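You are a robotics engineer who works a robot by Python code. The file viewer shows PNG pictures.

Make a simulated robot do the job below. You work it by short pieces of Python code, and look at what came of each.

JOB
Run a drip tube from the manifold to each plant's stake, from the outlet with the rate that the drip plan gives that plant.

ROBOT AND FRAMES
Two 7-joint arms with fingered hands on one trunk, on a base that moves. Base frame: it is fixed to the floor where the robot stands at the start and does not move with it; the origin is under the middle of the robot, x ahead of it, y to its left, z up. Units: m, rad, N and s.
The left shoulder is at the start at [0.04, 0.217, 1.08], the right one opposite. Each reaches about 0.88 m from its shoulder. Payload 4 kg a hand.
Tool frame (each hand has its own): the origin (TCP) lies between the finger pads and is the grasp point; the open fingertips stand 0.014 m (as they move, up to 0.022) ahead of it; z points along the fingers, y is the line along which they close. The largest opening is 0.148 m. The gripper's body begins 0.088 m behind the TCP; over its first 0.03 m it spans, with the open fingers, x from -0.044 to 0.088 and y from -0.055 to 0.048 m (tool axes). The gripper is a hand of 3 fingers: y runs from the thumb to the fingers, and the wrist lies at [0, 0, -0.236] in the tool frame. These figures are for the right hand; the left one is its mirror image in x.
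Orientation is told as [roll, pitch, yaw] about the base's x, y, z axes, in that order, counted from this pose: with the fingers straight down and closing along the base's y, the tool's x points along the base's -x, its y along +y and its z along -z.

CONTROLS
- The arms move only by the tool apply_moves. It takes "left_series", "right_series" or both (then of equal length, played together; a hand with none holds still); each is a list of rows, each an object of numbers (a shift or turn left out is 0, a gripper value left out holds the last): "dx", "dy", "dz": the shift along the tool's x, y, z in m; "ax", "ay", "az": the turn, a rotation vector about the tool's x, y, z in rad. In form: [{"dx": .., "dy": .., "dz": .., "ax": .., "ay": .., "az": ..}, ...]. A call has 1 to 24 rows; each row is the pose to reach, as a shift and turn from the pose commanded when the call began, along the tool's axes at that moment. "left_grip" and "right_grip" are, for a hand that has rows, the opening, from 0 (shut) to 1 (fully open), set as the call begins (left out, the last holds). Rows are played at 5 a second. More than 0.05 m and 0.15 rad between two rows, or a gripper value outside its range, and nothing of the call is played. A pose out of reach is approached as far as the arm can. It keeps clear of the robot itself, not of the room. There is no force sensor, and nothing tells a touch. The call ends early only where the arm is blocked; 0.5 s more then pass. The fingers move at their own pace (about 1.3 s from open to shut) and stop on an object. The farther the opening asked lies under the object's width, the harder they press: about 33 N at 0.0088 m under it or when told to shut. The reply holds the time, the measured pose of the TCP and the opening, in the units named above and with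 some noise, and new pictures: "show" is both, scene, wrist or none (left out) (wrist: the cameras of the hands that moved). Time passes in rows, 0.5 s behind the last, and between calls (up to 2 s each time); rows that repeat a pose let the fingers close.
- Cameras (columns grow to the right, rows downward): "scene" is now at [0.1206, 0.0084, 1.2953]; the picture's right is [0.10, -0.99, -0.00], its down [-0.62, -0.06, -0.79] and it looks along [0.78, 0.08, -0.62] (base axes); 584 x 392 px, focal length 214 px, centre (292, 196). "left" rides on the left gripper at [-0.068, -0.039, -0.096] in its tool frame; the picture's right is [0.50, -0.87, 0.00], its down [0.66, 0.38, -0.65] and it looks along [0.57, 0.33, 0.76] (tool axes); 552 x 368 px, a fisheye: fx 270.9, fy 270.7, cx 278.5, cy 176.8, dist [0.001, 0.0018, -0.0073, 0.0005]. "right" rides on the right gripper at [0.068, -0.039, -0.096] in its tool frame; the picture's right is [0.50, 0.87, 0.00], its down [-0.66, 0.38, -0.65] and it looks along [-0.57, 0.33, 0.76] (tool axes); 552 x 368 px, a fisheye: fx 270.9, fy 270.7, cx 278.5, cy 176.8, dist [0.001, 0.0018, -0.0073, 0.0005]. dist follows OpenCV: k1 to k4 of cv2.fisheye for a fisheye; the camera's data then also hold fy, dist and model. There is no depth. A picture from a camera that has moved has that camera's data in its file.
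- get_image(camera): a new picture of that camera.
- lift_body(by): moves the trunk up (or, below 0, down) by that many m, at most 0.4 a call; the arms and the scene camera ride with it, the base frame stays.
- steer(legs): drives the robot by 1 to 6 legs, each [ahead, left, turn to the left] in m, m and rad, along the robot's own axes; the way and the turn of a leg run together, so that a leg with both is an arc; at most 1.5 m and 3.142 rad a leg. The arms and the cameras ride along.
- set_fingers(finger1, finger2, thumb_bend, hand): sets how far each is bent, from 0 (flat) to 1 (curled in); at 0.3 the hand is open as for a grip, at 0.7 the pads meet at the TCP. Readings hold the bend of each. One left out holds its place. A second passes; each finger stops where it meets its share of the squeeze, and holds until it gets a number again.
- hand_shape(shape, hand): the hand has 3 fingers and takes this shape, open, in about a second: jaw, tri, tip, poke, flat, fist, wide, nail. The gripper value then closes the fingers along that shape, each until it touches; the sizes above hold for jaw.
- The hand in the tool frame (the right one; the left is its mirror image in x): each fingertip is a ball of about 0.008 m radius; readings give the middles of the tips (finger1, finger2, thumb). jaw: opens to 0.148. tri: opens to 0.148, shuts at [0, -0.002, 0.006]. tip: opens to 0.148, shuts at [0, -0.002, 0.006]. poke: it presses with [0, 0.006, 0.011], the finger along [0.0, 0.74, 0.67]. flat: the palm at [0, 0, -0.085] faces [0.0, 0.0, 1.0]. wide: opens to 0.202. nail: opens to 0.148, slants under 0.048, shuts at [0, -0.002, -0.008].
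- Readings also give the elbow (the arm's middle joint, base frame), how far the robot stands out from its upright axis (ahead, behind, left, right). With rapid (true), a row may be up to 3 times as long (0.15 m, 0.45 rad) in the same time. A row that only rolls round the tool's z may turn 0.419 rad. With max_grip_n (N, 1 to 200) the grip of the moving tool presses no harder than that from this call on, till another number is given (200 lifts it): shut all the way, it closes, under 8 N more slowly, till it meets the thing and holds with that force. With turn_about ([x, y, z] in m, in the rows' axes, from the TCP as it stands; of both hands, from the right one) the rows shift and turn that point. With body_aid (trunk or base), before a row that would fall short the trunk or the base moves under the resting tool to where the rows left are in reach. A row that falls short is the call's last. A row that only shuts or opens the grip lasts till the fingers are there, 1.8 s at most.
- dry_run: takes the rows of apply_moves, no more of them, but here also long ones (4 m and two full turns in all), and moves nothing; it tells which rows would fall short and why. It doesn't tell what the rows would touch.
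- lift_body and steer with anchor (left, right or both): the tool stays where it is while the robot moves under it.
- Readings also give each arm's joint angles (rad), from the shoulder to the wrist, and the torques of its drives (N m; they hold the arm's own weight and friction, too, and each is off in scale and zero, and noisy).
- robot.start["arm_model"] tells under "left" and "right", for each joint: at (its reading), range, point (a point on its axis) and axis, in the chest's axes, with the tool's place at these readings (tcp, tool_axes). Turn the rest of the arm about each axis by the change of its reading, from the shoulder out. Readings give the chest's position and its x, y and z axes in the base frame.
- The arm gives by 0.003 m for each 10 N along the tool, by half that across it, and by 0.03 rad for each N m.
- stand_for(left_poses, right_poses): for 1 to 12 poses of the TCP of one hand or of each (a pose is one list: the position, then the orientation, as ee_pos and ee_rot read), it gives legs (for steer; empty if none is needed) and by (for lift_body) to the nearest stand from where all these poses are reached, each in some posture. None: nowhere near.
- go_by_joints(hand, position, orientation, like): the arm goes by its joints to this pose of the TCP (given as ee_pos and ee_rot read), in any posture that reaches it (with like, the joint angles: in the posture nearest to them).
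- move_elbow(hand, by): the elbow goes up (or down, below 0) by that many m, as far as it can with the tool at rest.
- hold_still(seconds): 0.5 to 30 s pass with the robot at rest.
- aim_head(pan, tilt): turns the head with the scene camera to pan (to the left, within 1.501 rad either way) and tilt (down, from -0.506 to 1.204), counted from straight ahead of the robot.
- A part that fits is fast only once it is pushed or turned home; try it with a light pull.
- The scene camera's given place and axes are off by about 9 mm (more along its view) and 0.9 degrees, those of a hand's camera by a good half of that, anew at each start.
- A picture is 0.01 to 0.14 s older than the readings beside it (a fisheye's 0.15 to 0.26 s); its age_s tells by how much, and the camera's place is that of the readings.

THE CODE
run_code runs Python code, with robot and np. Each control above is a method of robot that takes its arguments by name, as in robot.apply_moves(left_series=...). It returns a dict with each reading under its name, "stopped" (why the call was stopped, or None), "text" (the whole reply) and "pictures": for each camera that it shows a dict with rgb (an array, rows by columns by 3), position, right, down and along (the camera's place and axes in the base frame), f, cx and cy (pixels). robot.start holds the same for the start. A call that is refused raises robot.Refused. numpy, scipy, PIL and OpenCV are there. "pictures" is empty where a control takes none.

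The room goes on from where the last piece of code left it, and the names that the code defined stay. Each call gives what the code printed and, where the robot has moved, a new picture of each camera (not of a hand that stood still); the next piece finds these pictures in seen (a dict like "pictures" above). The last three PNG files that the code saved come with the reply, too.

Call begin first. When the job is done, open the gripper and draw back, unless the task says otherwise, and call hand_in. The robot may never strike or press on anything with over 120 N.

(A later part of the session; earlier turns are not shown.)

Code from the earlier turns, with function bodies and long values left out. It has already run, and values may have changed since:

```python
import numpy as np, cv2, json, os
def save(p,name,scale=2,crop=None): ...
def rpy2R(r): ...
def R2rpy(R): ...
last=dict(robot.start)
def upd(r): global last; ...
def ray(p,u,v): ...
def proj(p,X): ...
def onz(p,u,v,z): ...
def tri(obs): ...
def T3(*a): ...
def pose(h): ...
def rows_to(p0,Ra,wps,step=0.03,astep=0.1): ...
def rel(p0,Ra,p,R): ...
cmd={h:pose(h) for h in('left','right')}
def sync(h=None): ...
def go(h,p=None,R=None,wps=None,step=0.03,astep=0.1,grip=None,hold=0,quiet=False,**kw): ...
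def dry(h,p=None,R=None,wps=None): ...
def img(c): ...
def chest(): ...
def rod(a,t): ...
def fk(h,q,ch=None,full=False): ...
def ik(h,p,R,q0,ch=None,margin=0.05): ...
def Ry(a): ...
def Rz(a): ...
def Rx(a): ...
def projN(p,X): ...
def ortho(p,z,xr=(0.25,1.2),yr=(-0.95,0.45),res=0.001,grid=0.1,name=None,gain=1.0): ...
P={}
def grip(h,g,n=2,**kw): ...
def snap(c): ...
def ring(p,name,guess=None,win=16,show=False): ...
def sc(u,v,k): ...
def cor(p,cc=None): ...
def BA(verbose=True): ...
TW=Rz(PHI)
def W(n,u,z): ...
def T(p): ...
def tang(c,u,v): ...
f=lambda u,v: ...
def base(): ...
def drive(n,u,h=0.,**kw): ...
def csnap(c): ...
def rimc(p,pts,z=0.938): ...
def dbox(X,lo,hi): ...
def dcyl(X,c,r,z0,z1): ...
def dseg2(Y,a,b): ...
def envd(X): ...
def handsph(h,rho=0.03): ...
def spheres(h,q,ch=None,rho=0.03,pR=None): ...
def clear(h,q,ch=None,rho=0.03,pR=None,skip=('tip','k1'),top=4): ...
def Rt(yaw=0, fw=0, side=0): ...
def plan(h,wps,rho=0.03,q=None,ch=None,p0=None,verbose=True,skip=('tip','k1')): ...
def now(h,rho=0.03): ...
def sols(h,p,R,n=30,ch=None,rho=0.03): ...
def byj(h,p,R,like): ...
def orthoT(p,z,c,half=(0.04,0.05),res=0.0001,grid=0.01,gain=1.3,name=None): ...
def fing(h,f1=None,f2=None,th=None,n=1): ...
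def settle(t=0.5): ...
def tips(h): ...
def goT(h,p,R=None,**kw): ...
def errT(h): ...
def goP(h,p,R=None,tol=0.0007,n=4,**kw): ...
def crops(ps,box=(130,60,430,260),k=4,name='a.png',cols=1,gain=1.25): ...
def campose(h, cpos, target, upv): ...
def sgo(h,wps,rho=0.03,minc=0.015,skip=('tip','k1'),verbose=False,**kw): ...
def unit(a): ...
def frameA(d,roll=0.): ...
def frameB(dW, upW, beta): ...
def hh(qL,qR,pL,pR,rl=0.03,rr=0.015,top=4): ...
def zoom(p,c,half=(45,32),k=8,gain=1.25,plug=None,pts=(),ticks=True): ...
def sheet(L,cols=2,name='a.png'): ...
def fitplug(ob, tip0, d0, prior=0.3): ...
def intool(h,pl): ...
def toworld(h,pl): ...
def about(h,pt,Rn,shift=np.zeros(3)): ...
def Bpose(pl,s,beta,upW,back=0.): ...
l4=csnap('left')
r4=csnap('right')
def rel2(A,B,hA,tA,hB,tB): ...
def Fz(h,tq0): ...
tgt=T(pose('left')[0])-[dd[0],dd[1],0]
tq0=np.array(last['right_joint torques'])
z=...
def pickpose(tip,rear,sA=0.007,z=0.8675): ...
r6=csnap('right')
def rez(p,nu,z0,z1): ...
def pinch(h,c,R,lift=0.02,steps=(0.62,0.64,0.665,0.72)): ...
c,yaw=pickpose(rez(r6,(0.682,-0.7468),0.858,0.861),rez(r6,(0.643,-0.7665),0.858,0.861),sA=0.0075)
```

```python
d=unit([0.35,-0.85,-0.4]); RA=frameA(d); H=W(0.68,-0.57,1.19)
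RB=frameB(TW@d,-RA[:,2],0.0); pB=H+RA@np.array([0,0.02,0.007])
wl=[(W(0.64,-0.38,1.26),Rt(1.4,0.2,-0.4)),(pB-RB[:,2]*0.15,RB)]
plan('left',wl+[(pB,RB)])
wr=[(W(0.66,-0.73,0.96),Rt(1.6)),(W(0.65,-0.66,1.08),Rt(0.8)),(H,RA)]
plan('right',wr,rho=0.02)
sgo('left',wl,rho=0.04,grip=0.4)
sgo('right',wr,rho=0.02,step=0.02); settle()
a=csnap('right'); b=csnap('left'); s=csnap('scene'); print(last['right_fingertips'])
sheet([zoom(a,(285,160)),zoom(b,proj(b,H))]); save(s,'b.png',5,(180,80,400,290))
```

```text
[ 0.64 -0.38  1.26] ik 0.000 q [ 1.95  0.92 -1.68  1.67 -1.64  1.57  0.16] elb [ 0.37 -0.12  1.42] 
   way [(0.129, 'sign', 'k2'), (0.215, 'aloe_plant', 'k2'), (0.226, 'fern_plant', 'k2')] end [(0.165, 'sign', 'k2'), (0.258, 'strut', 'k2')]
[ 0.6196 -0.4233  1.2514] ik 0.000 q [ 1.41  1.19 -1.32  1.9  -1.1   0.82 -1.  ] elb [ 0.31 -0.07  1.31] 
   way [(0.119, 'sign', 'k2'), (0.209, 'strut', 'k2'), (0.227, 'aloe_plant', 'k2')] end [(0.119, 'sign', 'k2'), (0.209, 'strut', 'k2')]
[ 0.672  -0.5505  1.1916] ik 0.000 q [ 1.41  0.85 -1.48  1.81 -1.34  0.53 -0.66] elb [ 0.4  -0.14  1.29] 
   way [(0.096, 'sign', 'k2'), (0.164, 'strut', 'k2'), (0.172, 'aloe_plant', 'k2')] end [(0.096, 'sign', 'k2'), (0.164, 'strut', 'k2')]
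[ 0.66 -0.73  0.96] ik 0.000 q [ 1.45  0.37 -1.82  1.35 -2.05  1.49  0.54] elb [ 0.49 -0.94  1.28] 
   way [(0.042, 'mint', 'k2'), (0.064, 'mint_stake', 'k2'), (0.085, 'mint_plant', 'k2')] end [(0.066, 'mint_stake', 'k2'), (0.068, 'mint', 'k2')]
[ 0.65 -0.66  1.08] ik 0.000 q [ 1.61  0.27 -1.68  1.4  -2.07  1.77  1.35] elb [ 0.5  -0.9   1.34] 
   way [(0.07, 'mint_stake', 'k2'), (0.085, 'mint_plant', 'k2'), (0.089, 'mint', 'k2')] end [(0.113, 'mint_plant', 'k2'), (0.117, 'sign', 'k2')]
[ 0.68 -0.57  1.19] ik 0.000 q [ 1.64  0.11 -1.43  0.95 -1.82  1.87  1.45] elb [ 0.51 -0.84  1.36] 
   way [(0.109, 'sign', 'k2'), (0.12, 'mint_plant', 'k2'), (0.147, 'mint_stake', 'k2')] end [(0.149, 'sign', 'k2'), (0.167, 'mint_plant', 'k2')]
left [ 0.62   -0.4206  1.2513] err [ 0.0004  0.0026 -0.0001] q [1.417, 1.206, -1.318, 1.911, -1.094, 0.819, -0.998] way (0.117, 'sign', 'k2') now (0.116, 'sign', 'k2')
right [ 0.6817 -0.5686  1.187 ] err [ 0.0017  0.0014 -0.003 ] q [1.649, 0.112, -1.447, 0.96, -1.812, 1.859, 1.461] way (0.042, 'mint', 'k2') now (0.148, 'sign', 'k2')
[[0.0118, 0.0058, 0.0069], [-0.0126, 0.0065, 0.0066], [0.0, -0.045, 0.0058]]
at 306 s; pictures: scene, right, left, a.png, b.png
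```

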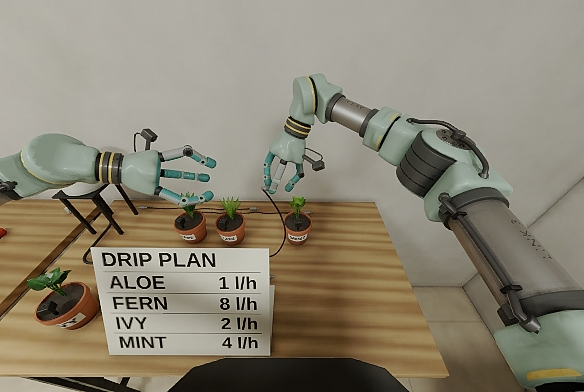

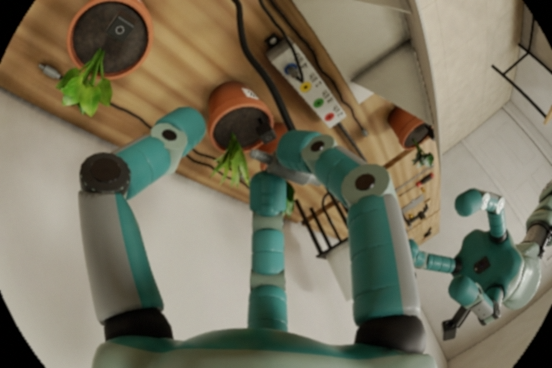

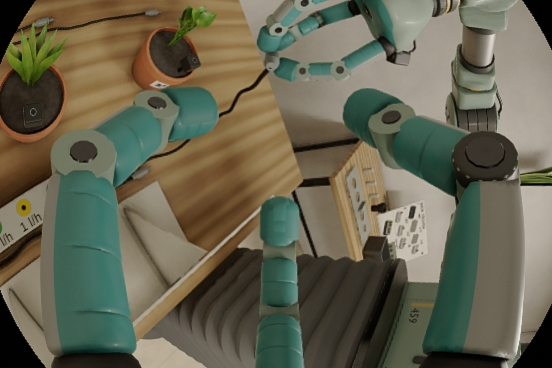

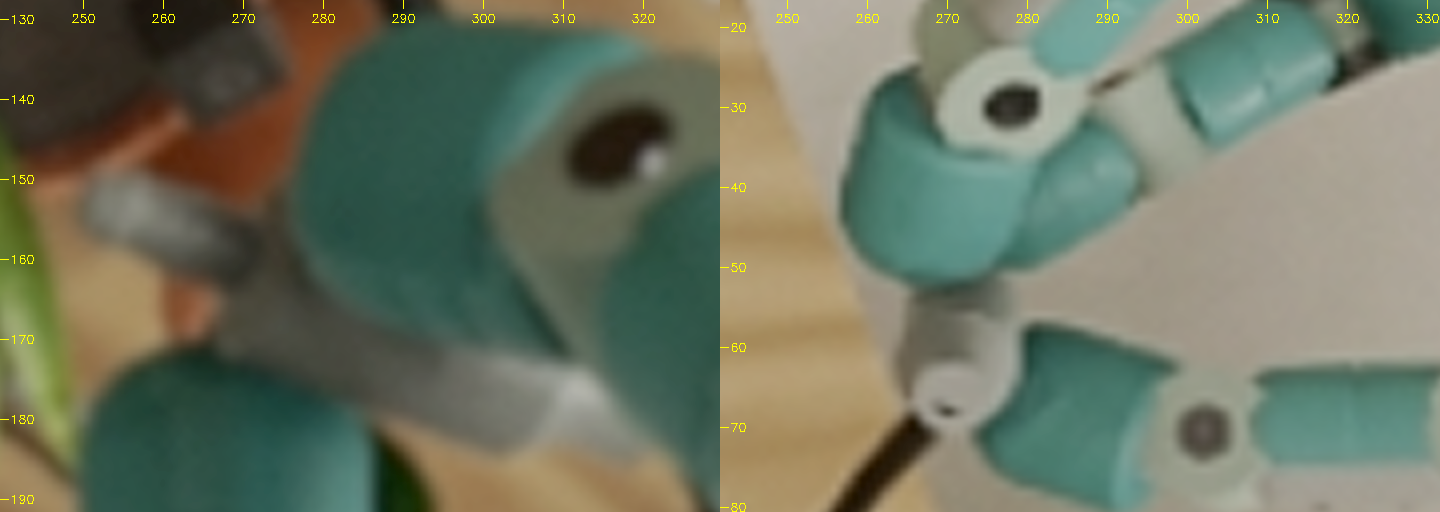

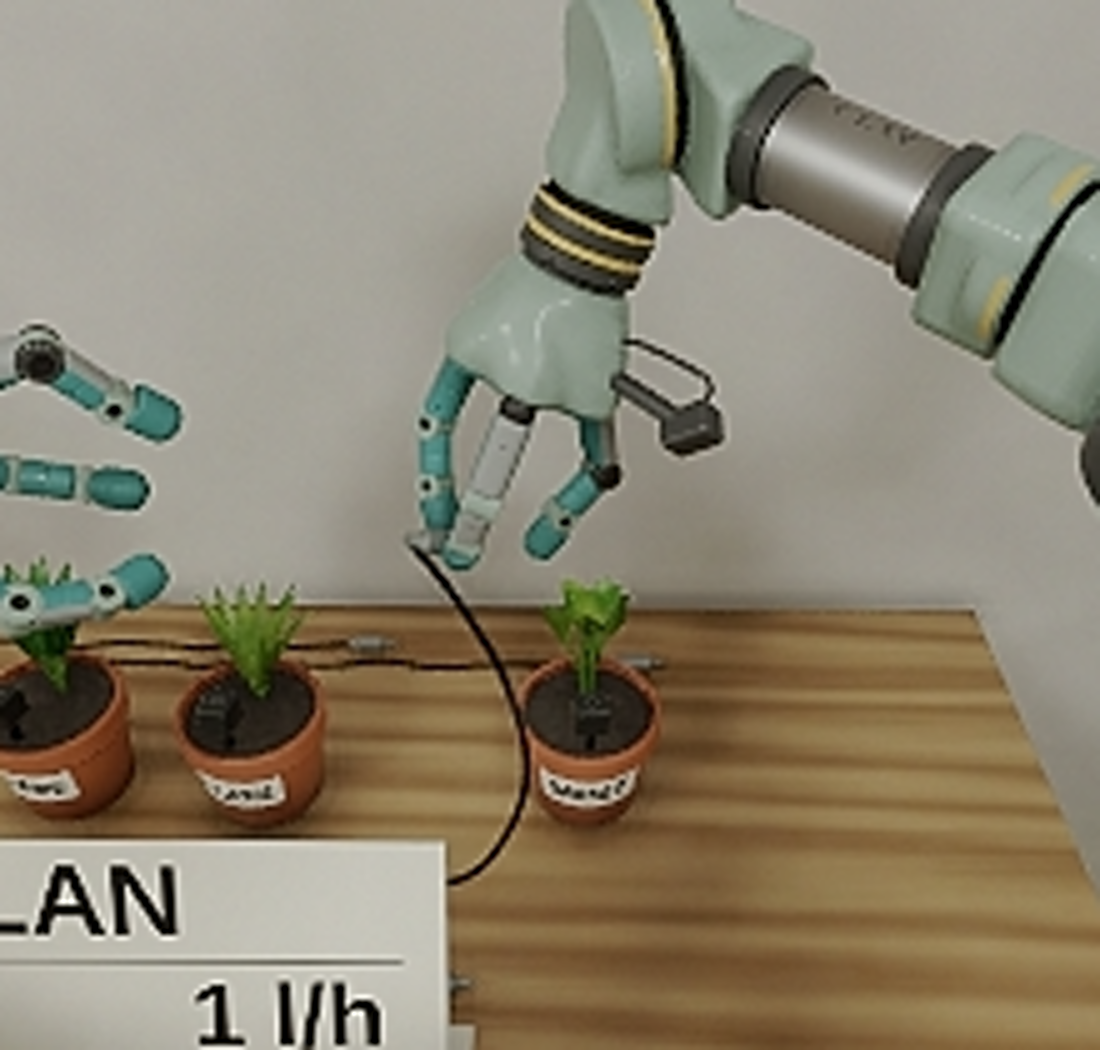

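```python
H=W(0.68,-0.67,1.195)
sgo('right',[(H,RA)],rho=0.02,step=0.015)
pB=H+RA@np.array([0,0.02,0.007])
sgo('left',[(pB-RB[:,2]*0.07,RB)],rho=0.03,grip=0.3); settle()
a=csnap('right'); b=csnap('left'); s=csnap('scene'); print(last['right_fingertips'])
sheet([zoom(a,(285,160)),zoom(b,proj(b,H)+[0,10])]); save(s,'b.png',5,(200,80,420,290))
```

```text
right [ 0.6804 -0.6704  1.1929] err [ 0.0004 -0.0004 -0.0021] q [1.665, 0.349, -1.466, 1.127, -1.789, 1.902, 1.381] way (0.154, 'sign', 'k2') now (0.182, 'mint_plant', 'k2')
left [ 0.6474 -0.5925  1.2259] err [-0.0001 -0.0014  0.0014] q [1.576, 0.815, -1.595, 1.95, -1.581, 0.45, -0.236] way (0.105, 'sign', 'k2') now (0.106, 'sign', 'k2')
[[0.0118, 0.0058, 0.0069], [-0.0126, 0.0065, 0.0066], [0.0, -0.045, 0.0058]]
at 311 s; pictures: scene, right, left, a.png, b.png
```

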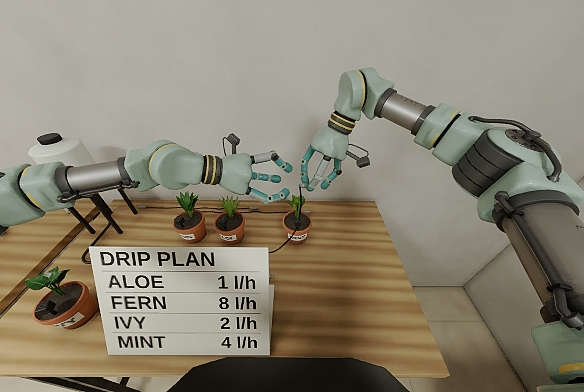

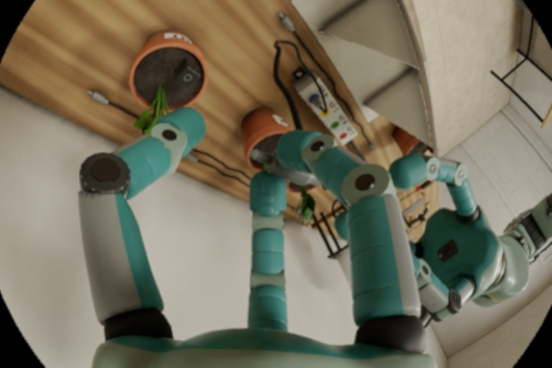

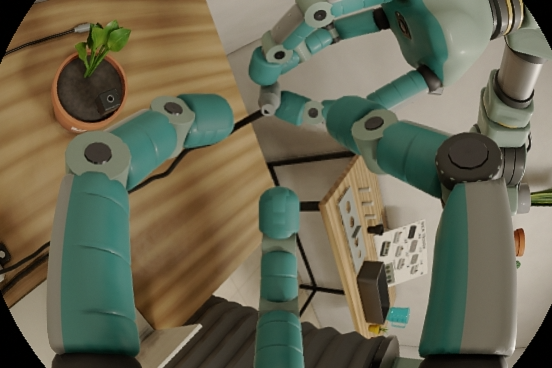

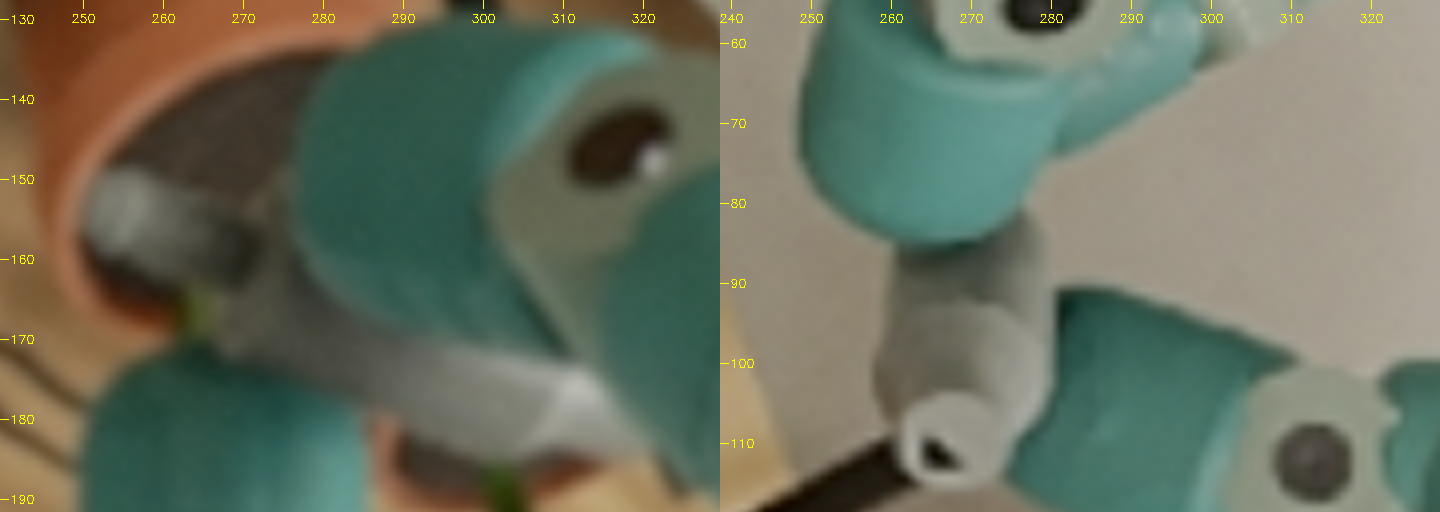

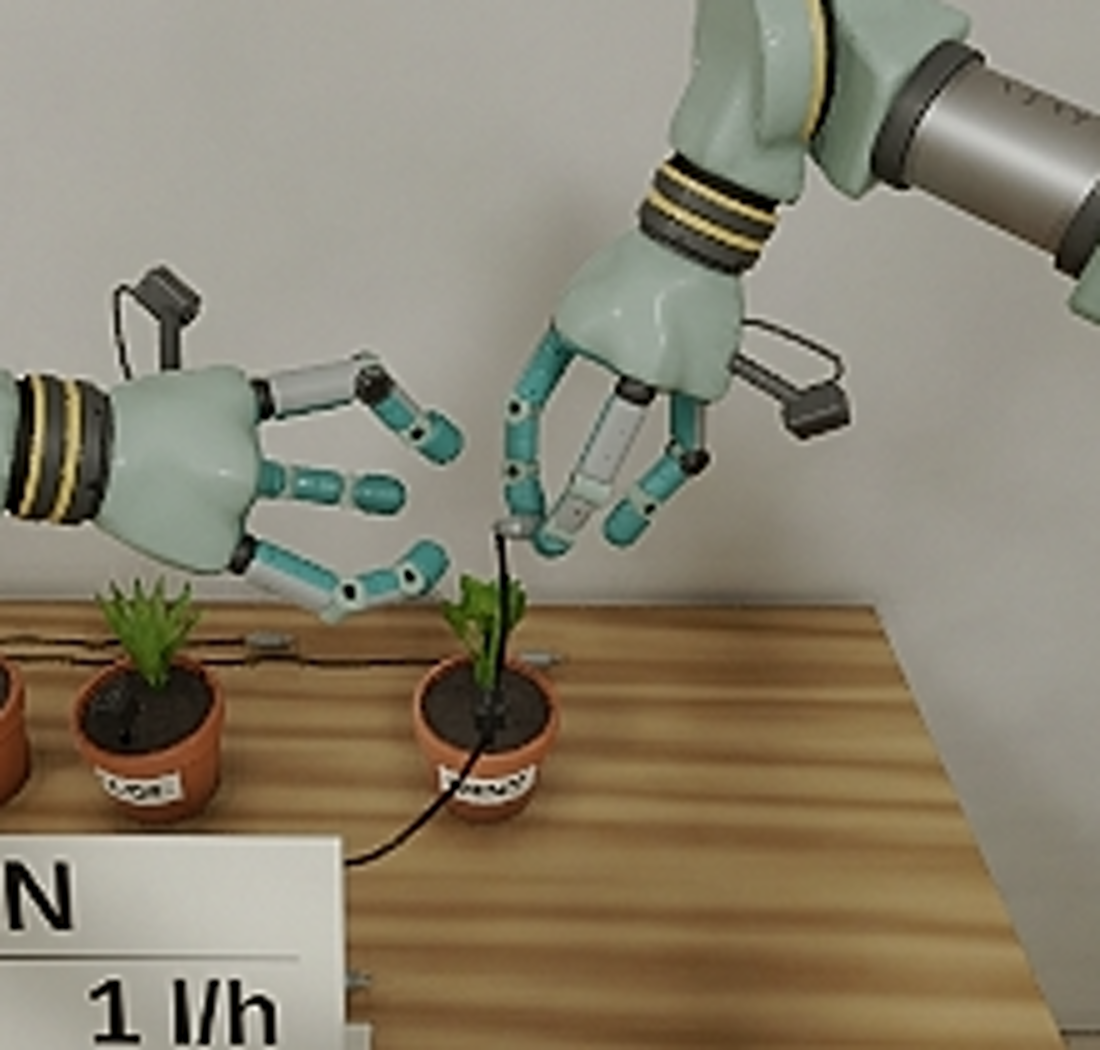

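```python
pl=fitplug([(a,0,252.3,153.3),(a,0.012,272.5,161.3),(b,0.045,267.5,109.5),(b,0.0355,269.2,101.7)],*toworld('right',(np.array([0,-0.01,0.007]),np.array([0,-1,-0.05]))))
print(intool('right',pl),T(pl[1]))
sheet([zoom(a,(285,160),plug=pl),zoom(b,proj(b,H)+[0,10],plug=pl)],name='b.png')
def handover(hA,hB,pl,s,beta=0.03,up=None):
    if up is None:
        up=np.cross(pose(hA)[1][:,0],pl[1]); up*=np.sign(up[2])
    pB,RB=Bpose(pl,s,beta,up)
    sgo(hB,[(pB-RB[:,2]*0.025,RB)],step=0.015,grip=0.25)
    print(goP(hB,T(pB),RB,step=0.005))
    b5=csnap(hB)
    go(hB,quiet=True,grip=0.15,hold=3,max_grip_n=8); print(last[hB+'_fingertips'],last[hB+'_gripper_width'])
    go(hB,quiet=True,grip=0.0,hold=8); settle(1); print(last[hB+'_fingertips'],last[hB+'_gripper_width'],last[hA+'_fingertips'])
    b7=csnap(hB);a7=csnap(hA)
    sheet([zoom(b5,(276,150),(60,42),6,plug=pl),zoom(b7,(276,150),(60,42),6),zoom(a7,(278,155),(60,42),6,plug=pl)])
handover('right','left',pl,0.0215)
```

```text
res [-0.2  0.5  0.5 -0.8  0.2  0.1 -0.2 -0.5]
(array([-0.0011, -0.0092,  0.0065]), array([-0.0786, -0.9917, -0.102 ])) [ 0.4353 -0.8482 -0.3018]
left [ 0.6562 -0.6245  1.2041] err [-0.0003 -0.0014  0.0015] q [1.428, 0.745, -1.518, 1.983, -2.176, 0.419, 0.272] way (0.094, 'sign', 'palm') now (0.096, 'sign', 'palm')
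[-0.0017 -0.0004 -0.0015]
[[-0.0165, 0.0099, 0.0064], [0.0161, 0.009, 0.0061], [0.0005, -0.0185, 0.0058]] 0.0214
[[-0.0118, 0.007, 0.0041], [0.0103, 0.0062, 0.0059], [0.0005, -0.0124, 0.0062]] 0.0103 [[0.0107, 0.0057, 0.0059], [-0.0132, 0.0065, 0.0075], [0.0, -0.045, 0.0058]]
at 321 s; pictures: scene, left, b.png, a.png
```

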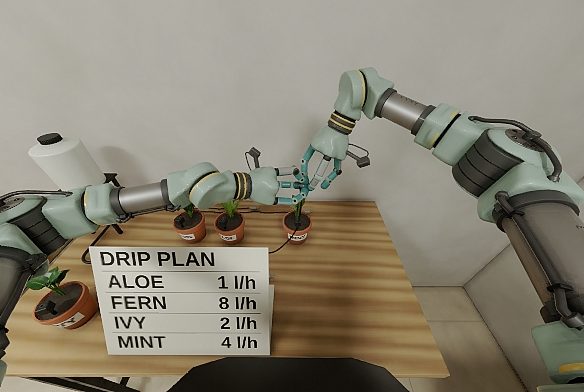

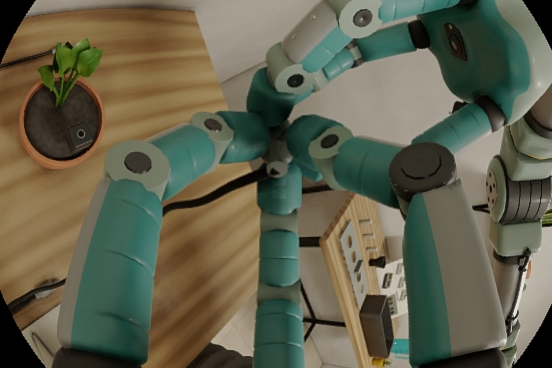

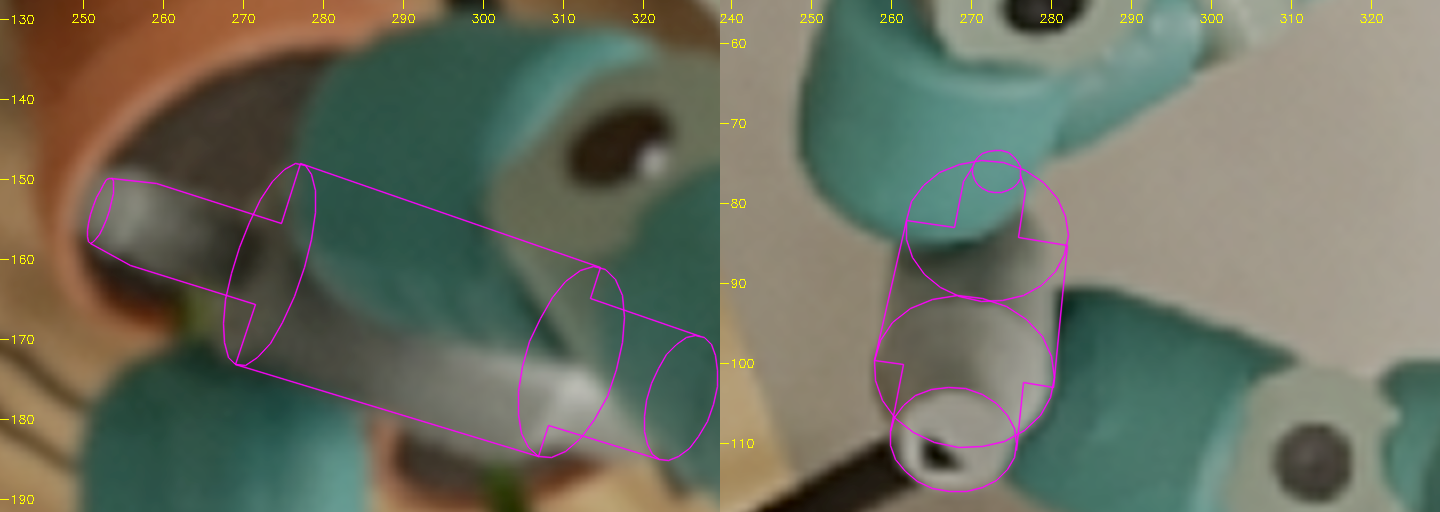

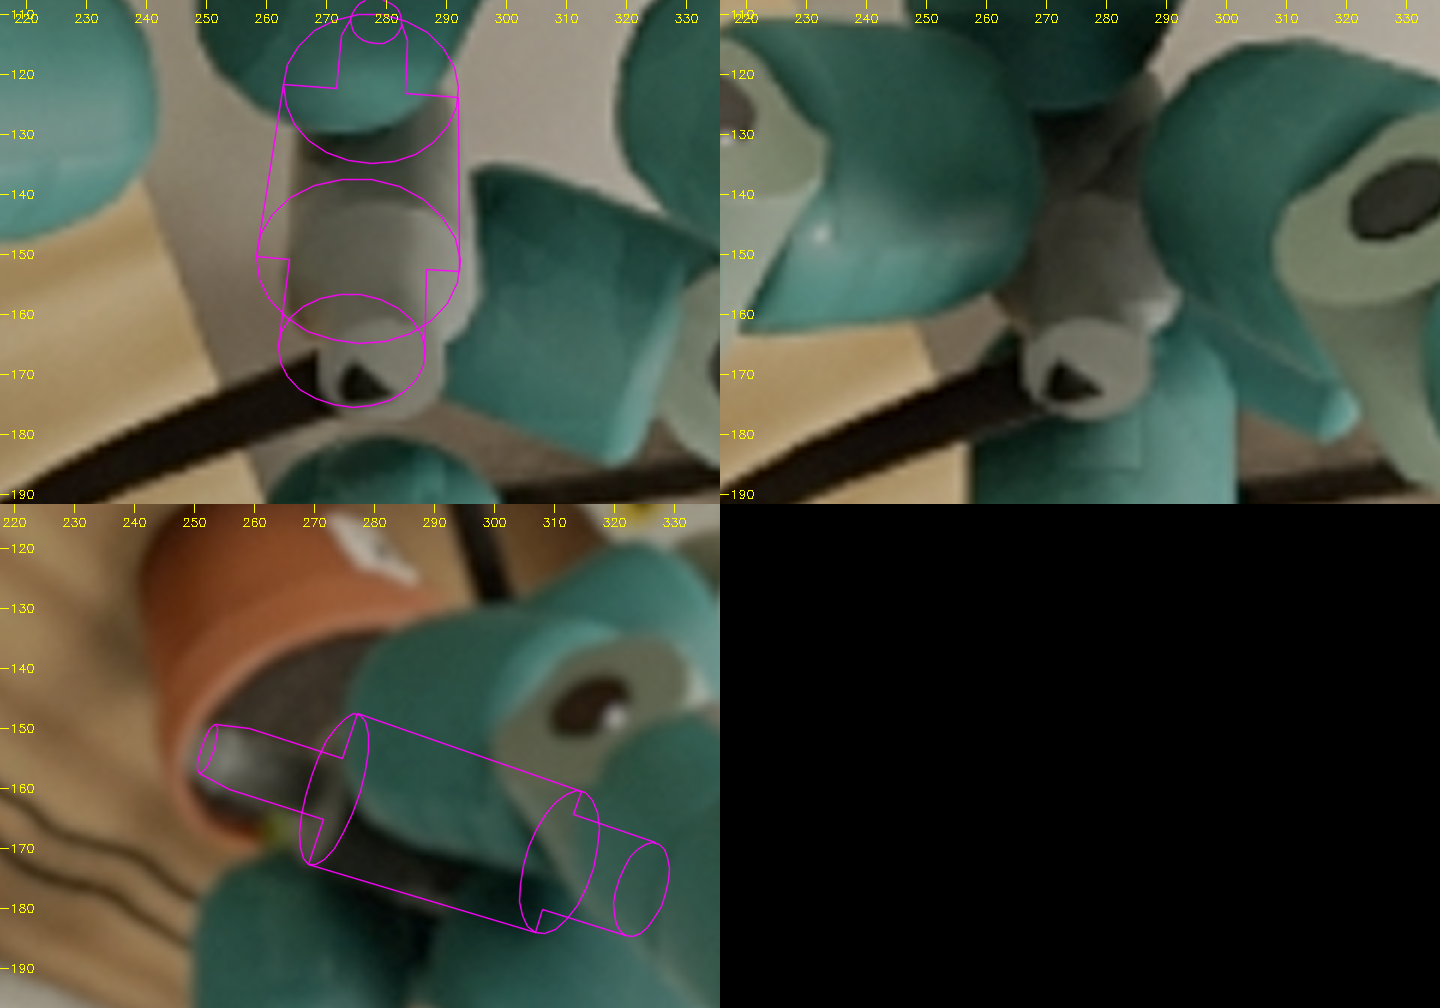

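```python
def release_A(hA,hB,force=20):
    go(hB,quiet=True,grip=0.0,hold=3,max_grip_n=force); settle(2); print(last[hB+'_fingertips'],last[hB+'_gripper_width'])
    fing(hA,0.645,0.645); settle(1); print(last[hB+'_fingertips'],last[hB+'_gripper_width'])
    fing(hA,0.5,0.5,0.4)
    p,R=cmd[hA]
    sgo(hA,[(p-R[:,2]*0.04-R[:,1]*0.005,R)],rho=0.05,step=0.015)
    go(hA,quiet=True,grip=0.7,hold=3,max_grip_n=15); settle(); print(last[hB+'_fingertips'],last[hB+'_gripper_width'])
    v=csnap(hA); l=csnap(hB); return v,l
v1,l1=release_A('right','left')
g=toworld('left',(np.array([0.002,-0.001,0.0375]),np.array([0,0,1.])))
sheet([zoom(v1,proj(v1,g[0]-0.015*g[1]),(60,42),6,plug=g),zoom(l1,(280,140),(60,42),6)])
```

```text
[[-0.0118, 0.007, 0.0041], [0.0091, 0.0052, 0.0052], [0.0004, -0.0114, 0.0058]] 0.0112
[0.64, 0.64, 0.5] [[0.0171, 0.009, 0.0054], [-0.0164, 0.0094, 0.0057], [0.0, -0.045, 0.0058]]
[[-0.0118, 0.007, 0.0041], [0.0091, 0.0052, 0.0052], [0.0004, -0.0114, 0.0058]] 0.0113
[0.51, 0.51, 0.42] [[0.0371, 0.0221, 0.0062], [-0.037, 0.0207, 0.0061], [0.0003, -0.0637, 0.0056]]
right [ 0.6872 -0.6903  1.2275] err [-0.0006 -0.0013 -0.0022] q [1.744, 0.349, -1.494, 1.04, -1.77, 1.993, 1.276] way (0.199, 'mint_plant', 'k2') now (0.21, 'wall', 'wrist')
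[[-0.011, 0.0066, 0.0046], [0.0091, 0.0052, 0.0052], [0.0004, -0.0114, 0.0058]] 0.0114
at 336 s; pictures: scene, right, a.png
```

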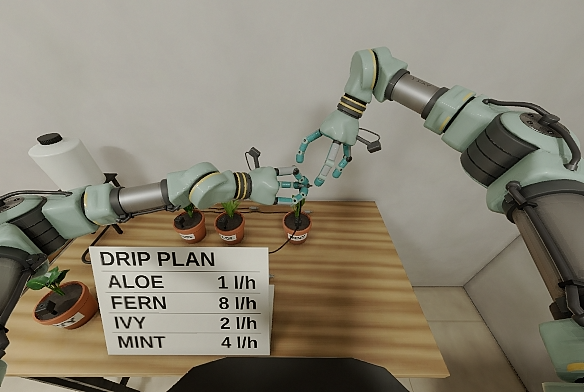

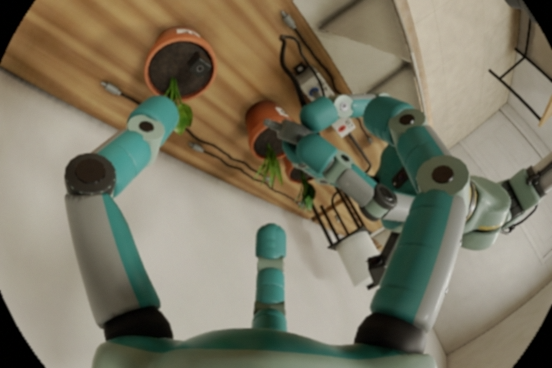

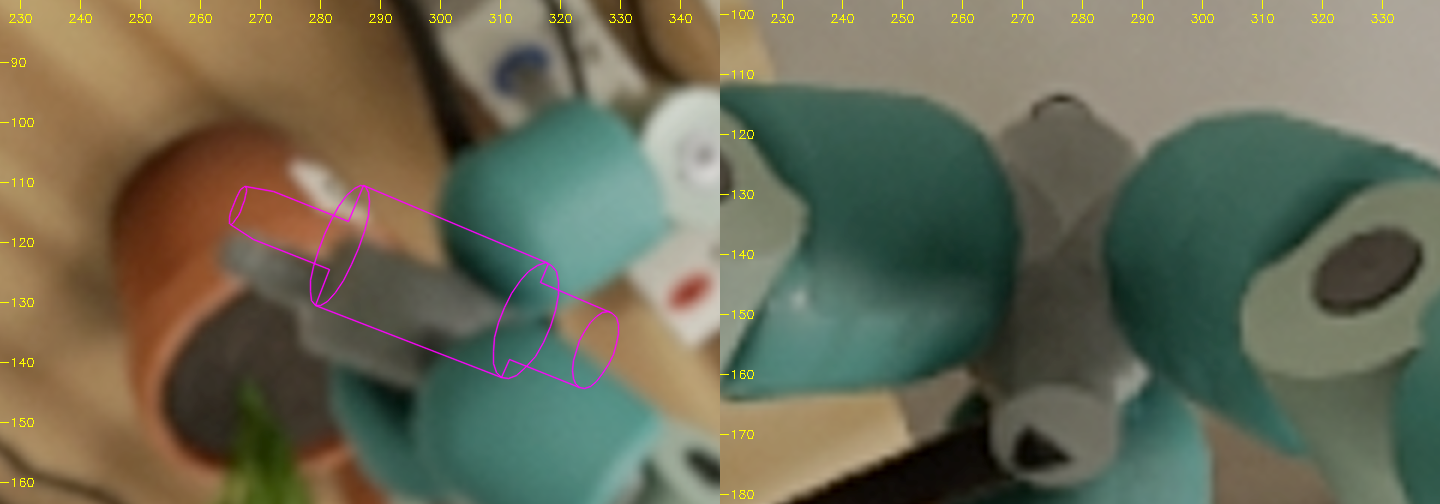

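```python
sgo('right',[(W(0.60,-0.82,1.22),Rt(0.6,0.1,0.3))],rho=0.06)
sgo('left',[(W(0.66,-0.56,1.18),Rt(0.4,0.2,-0.6)),(W(0.67,-0.46,1.14),Rt(0.52,0.1,0))],rho=0.015,step=0.02)
drive(0.105,-0.77,0)
st=T(P['mint']); print(st)
sgo('left',[(W(st[0]-0.01,st[1],1.11),Rt(0.52)),(W(st[0],st[1],st[2]+0.058),Rt(0.52))],rho=0.015,step=0.015); settle()
p,R=campose('right',np.array([0.735,-0.90,1.075]),[st[0],st[1],st[2]+0.025],[0,0,-1]); print(T(p))
plan('right',[(p,R)],rho=0.045,skip=())
l3=csnap('left'); sheet([zoom(l3,(278,115),(60,42),8,pts=[P['mint']],gain=1.6)],1)
```

```text
right [ 0.6004 -0.8203  1.2164] err [ 0.0004 -0.0003 -0.0036] q [1.74, 0.873, -1.431, 1.817, -1.883, 1.815, 1.395] way (0.222, 'sign', 'k2') now (0.266, 'sign', 'k2')
left [ 0.6722 -0.4609  1.141 ] err [ 0.0022 -0.0009  0.001 ] q [1.998, 0.456, -2.124, 1.553, -1.648, 1.398, -0.494] way (0.095, 'sign', 'k2') now (0.098, 'sign', 'k2')
base [ 0.1006 -0.7691 -0.0041] [0.666, 0.276, 0.433, 0.55]
[ 0.7405 -0.6415  0.9872]
left [ 0.7401 -0.6418  1.043 ] err [-0.0004 -0.0003 -0.0022] q [1.709, 0.215, -2.128, 0.967, -1.559, 1.449, -0.827] way (0.033, 'mint_plant', 'k2') now (0.031, 'mint_plant', 'k2')
[ 0.7378 -0.7805  1.0423]
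[ 0.7378 -0.7805  1.0423] ik 0.000 q [ 1.32  0.27 -1.34  0.93 -1.74  1.41  0.67] elb [ 0.49 -1.06  1.25] 
   way [(0.081, 'mint_plant', 'tip'), (0.106, 'mint_stake', 'tip'), (0.123, 'mint', 'tip')] end [(0.081, 'mint_plant', 'tip'), (0.106, 'mint_stake', 'tip')]
at 349 s; pictures: scene, right, left, a.png
```

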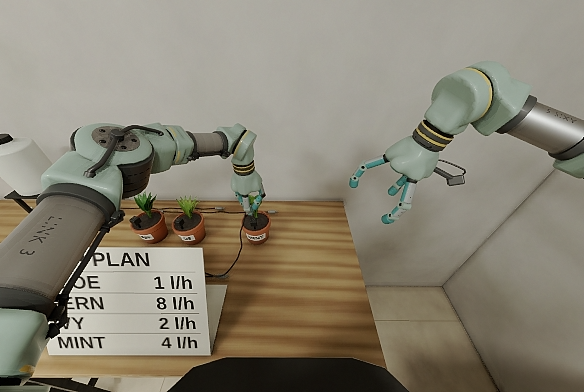

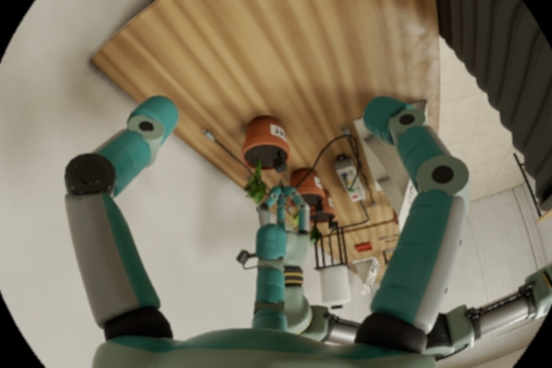

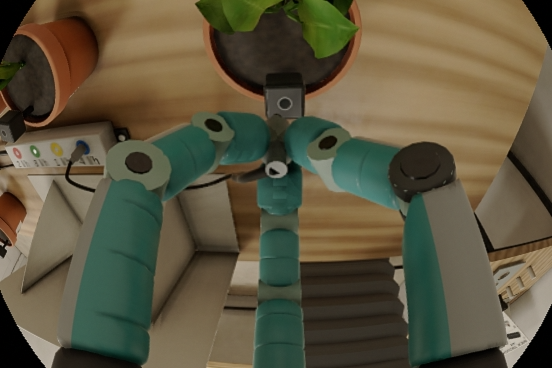

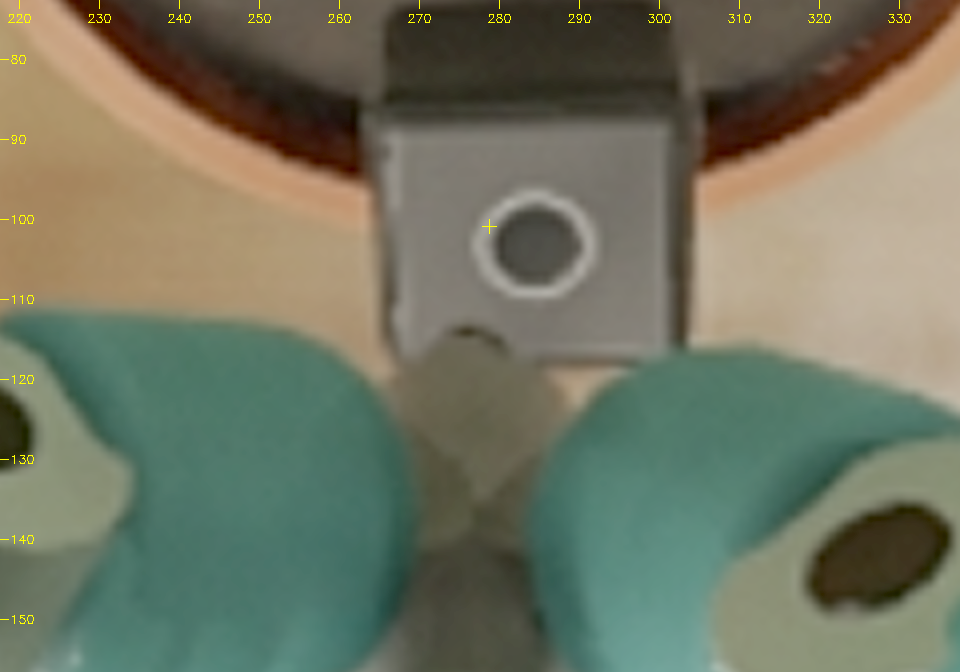

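```python
q,_=ik('right',p,R,np.array(last['right_joint angles'])); print(hh(last['left_joint angles'],q,pose('left'),(p,R),0.015,0.045))
sgo('right',[(p+W(0,-0.06,0.02),R),(p,R)],rho=0.045,skip=(),grip=0.5); settle()
r3=csnap('right'); l3=csnap('left')
sheet([zoom(l3,(280,112),(36,28),10,gain=1.6),zoom(r3,proj(r3,P['mint']+[0,0,0.015]),(36,28),10,gain=1.6)])
```

```text
[(0.0458, 'Lk2', 'Rk1'), (0.0466, 'Lk2', 'Rtip'), (0.0523, 'Lk3', 'Rk1'), (0.0547, 'Lk1', 'Rtip')]
right [ 0.7386 -0.7807  1.0442] err [ 0.0008 -0.0002  0.0019] q [1.333, 0.293, -1.361, 0.979, -1.735, 1.4, 0.703] way (0.081, 'mint_plant', 'tip') now (0.081, 'mint_plant', 'tip')
at 352 s; pictures: scene, right, a.png
```

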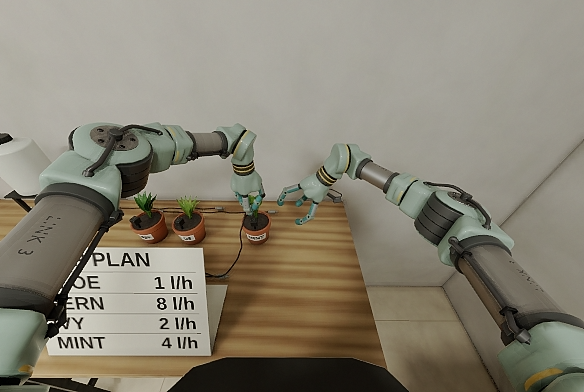

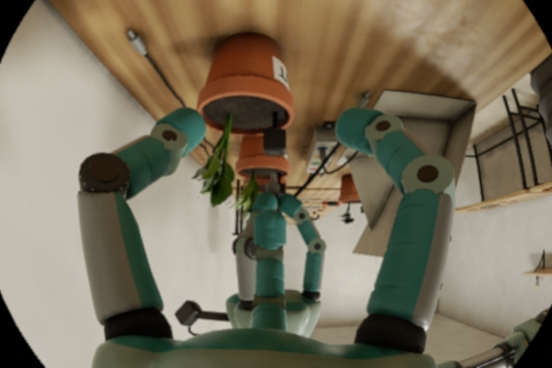

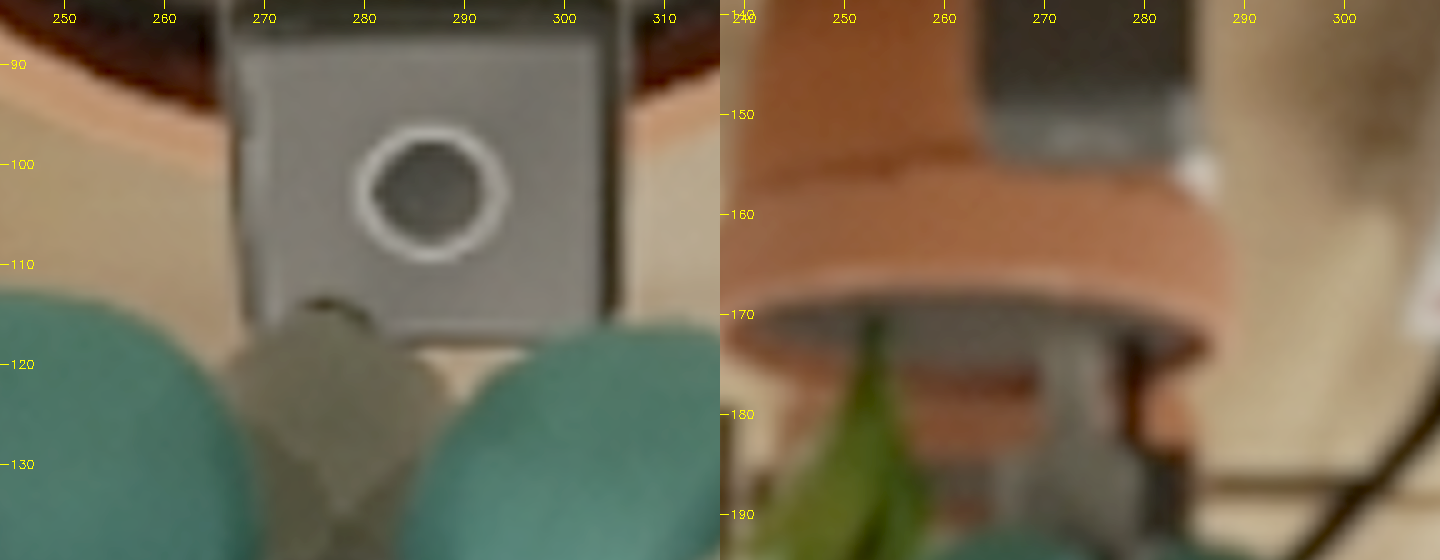

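```python
def align(hB,hC,dd,above=0.004,cB=(280,115),cC=(274,160),gain=1.6):
    global l4,r4
    print(goP(hB,T(pose(hB)[0])-dd+[0,0,above],step=0.005,tol=0.0005))
    l4=csnap(hB); r4=csnap(hC)
    sheet([zoom(l4,cB,(36,28),10,gain=gain),zoom(r4,cC,(36,28),10,gain=gain)])
dd=rel2(l3,r3,(286.6,103),(276.2,117.6),(274.2,152.2),(273,172))
align('left','right',dd,0.005)
```

```text
hole [ 0.74   -0.6453  0.988 ] tip-hole mm [ 1.0236  5.8067 19.8061] [array([ 0.2, -0.9]), array([0.5, 0.3])] [array([ 0.2, -1.3]), array([0.6, 0.3])]
[ 0.0004 -0.0003  0.0002]
at 357 s; pictures: scene, left, a.png
```

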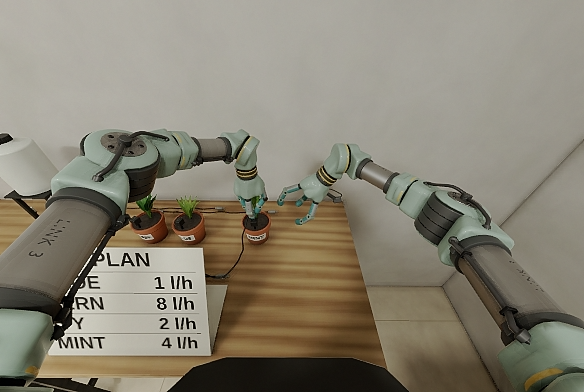

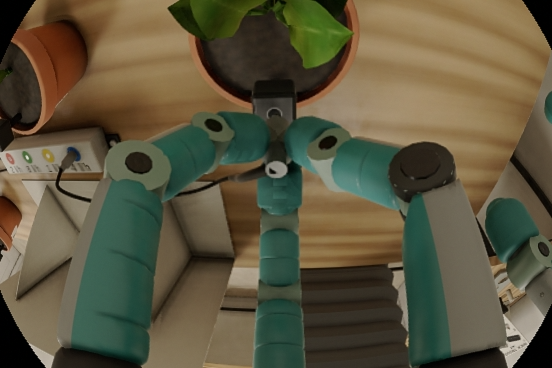

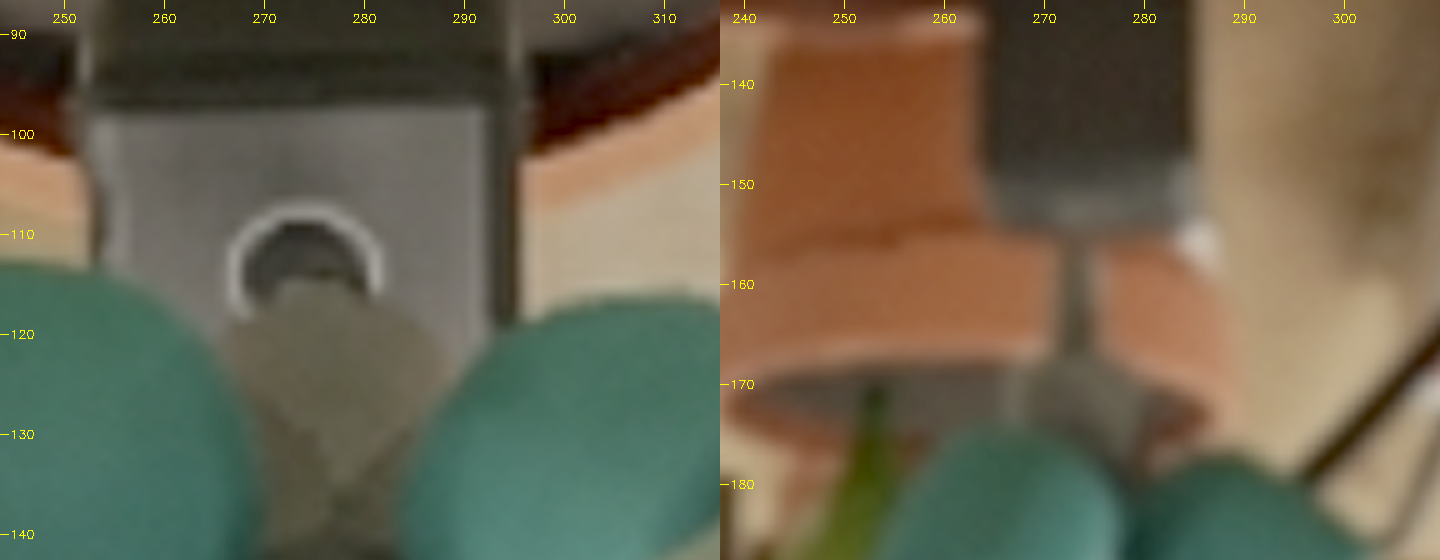

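```python
def push(hB,hC,dd,cB=(280,115),cC=(274,160),fmax=16,n=16,gain=1.6):
    global tq0,tgt
    tgt=T(pose(hB)[0])-[dd[0],dd[1],0]
    if np.hypot(dd[0],dd[1])>0.0005: print(goP(hB,tgt,step=0.005,tol=0.0005))
    tq0=np.array(last[hB+'_joint torques']); ims=[]; ok=True
    shot=lambda:[zoom(csnap(hB),cB,(36,28),10,gain=gain),zoom(csnap(hC),cC,(36,28),10,gain=gain)]
    for i in range(n):
        go(hB,cmd[hB][0]-[0,0,0.002],quiet=True,hold=1); F=Fz(hB,tq0); dep=-(T(pose(hB)[0])-tgt)[2]-dd[2]
        print('depth %.1f'%(dep*1000),(errT(hB)*1000).round(1),F.round(1),last[hB+'_gripper_width'])
        if i==3: ims+=shot()
        if F[2]>7 and dep<0.003: print('blocked at the mouth'); ok=False; break
        if F[2]>fmax or errT(hB)[2]>0.009: break
    sheet(ims+shot()); return ok
dd=rel2(l4,r4,(274,113.8),(276.2,117.6),(274.2,152.2),(273.7,156.3))
push('left','right',dd)
```

```text
hole [ 0.7397 -0.6457  0.9885] tip-hole mm [ 0.3645 -1.2544  4.9262] [array([ 0.3, -1.6]), array([0.8, 0.4])] [array([ 0.4, -1.8]), array([0.8, 0.5])]
[ 0.0019  0.0008 -0.0002]
depth -2.8 [-1.4  1.2  0.9] [-0.6  0.   0.3] 0.0112
depth -0.8 [-0.3  1.5  0.9] [ 0.2 -1.1 -0.4] 0.0112
depth -0.3 [-0.7  1.4  2.4] [ 0.1 -0.6  3.3] 0.0112
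depth 0.1 [-1.2  0.7  4. ] [ 1.6 -1.4  4.1] 0.0113
depth 1.2 [-0.1  1.8  4.9] [ 1.  -1.1  8.2] 0.0113
blocked at the mouth
at 362 s; pictures: scene, left, a.png
```

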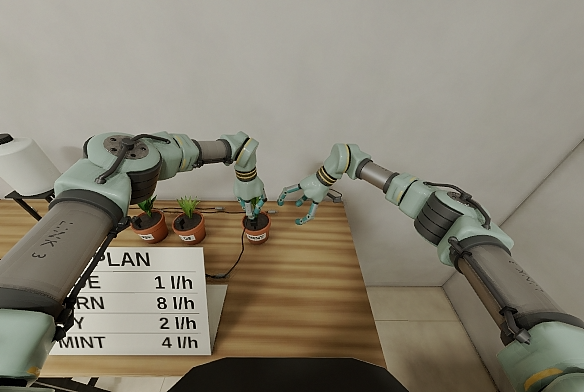

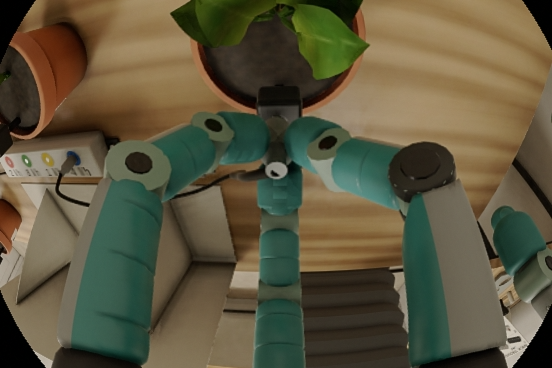

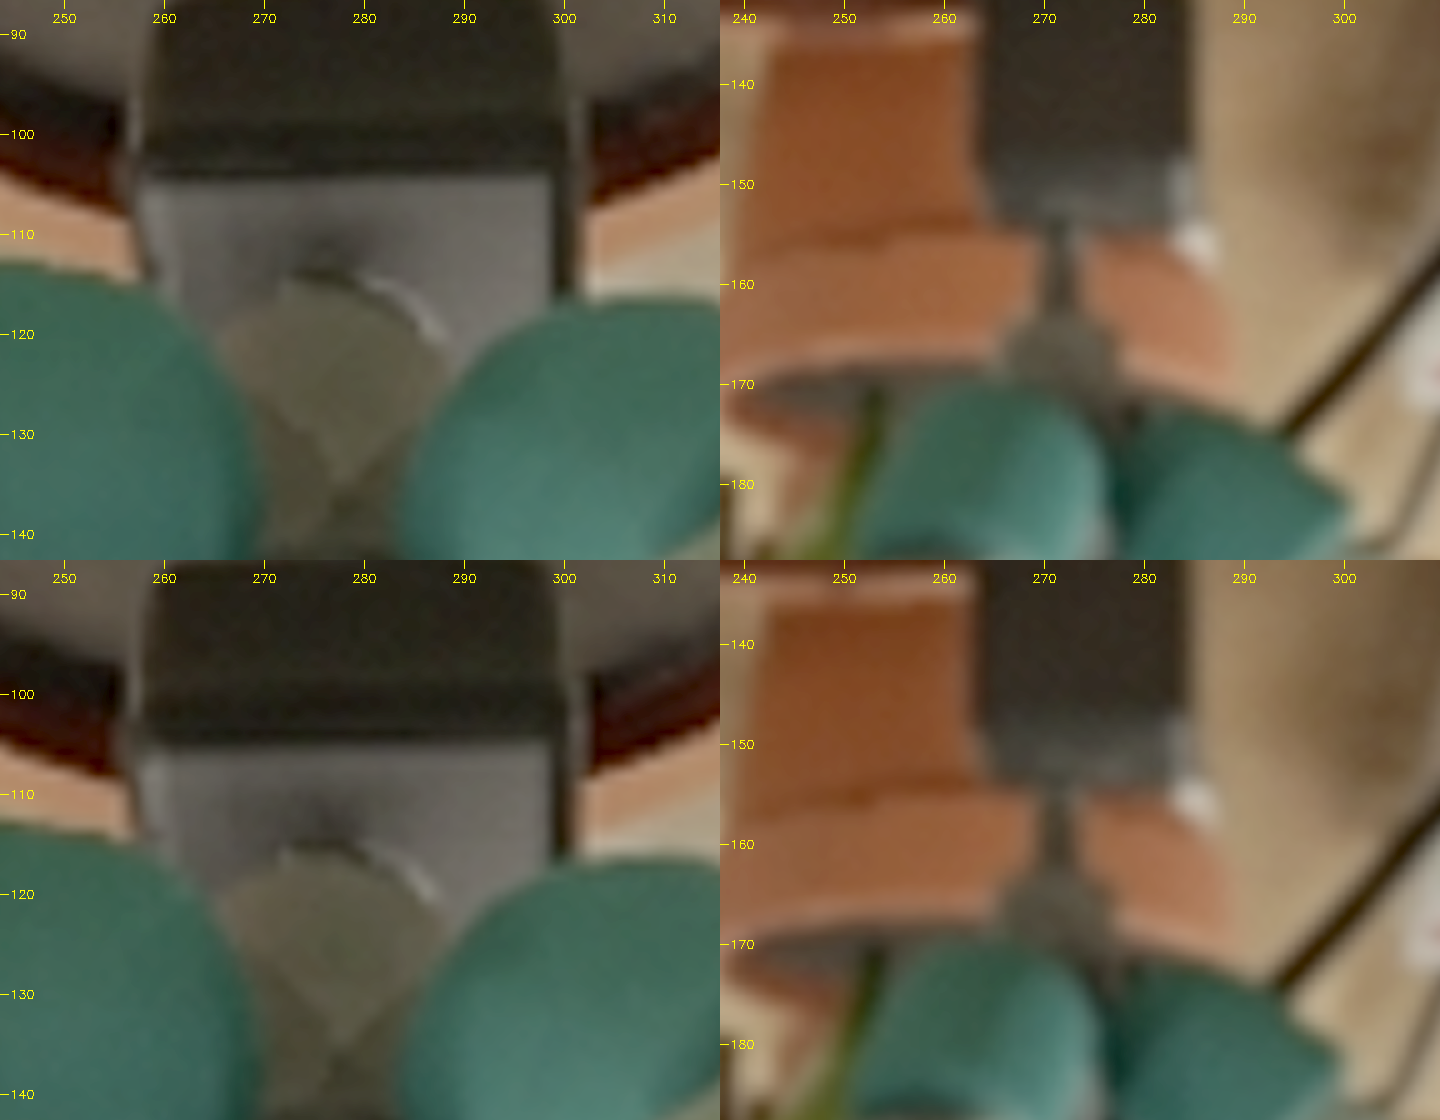

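```python
def nudge(hB,hC,dv,cB=(280,115),cC=(274,160),gain=1.6):
    global l4,r4
    go(hB,cmd[hB][0]+W(*dv),quiet=True,step=0.005,hold=1); settle()
    print('cmd',T(cmd[hB][0]),'err',errT(hB))
    l4=csnap(hB); r4=csnap(hC)
    sheet([zoom(l4,cB,(36,28),10,gain=gain),zoom(r4,cC,(36,28),10,gain=gain)])
go('left',cmd['left'][0]+[0,0,0.008],quiet=True,hold=1)
nudge('left','right',(-0.0027,-0.0014,0))
```

```text
cmd [ 0.7385 -0.6455  1.0248] err [-0.0013  0.0017 -0.0001]
at 364 s; pictures: scene, a.png
```

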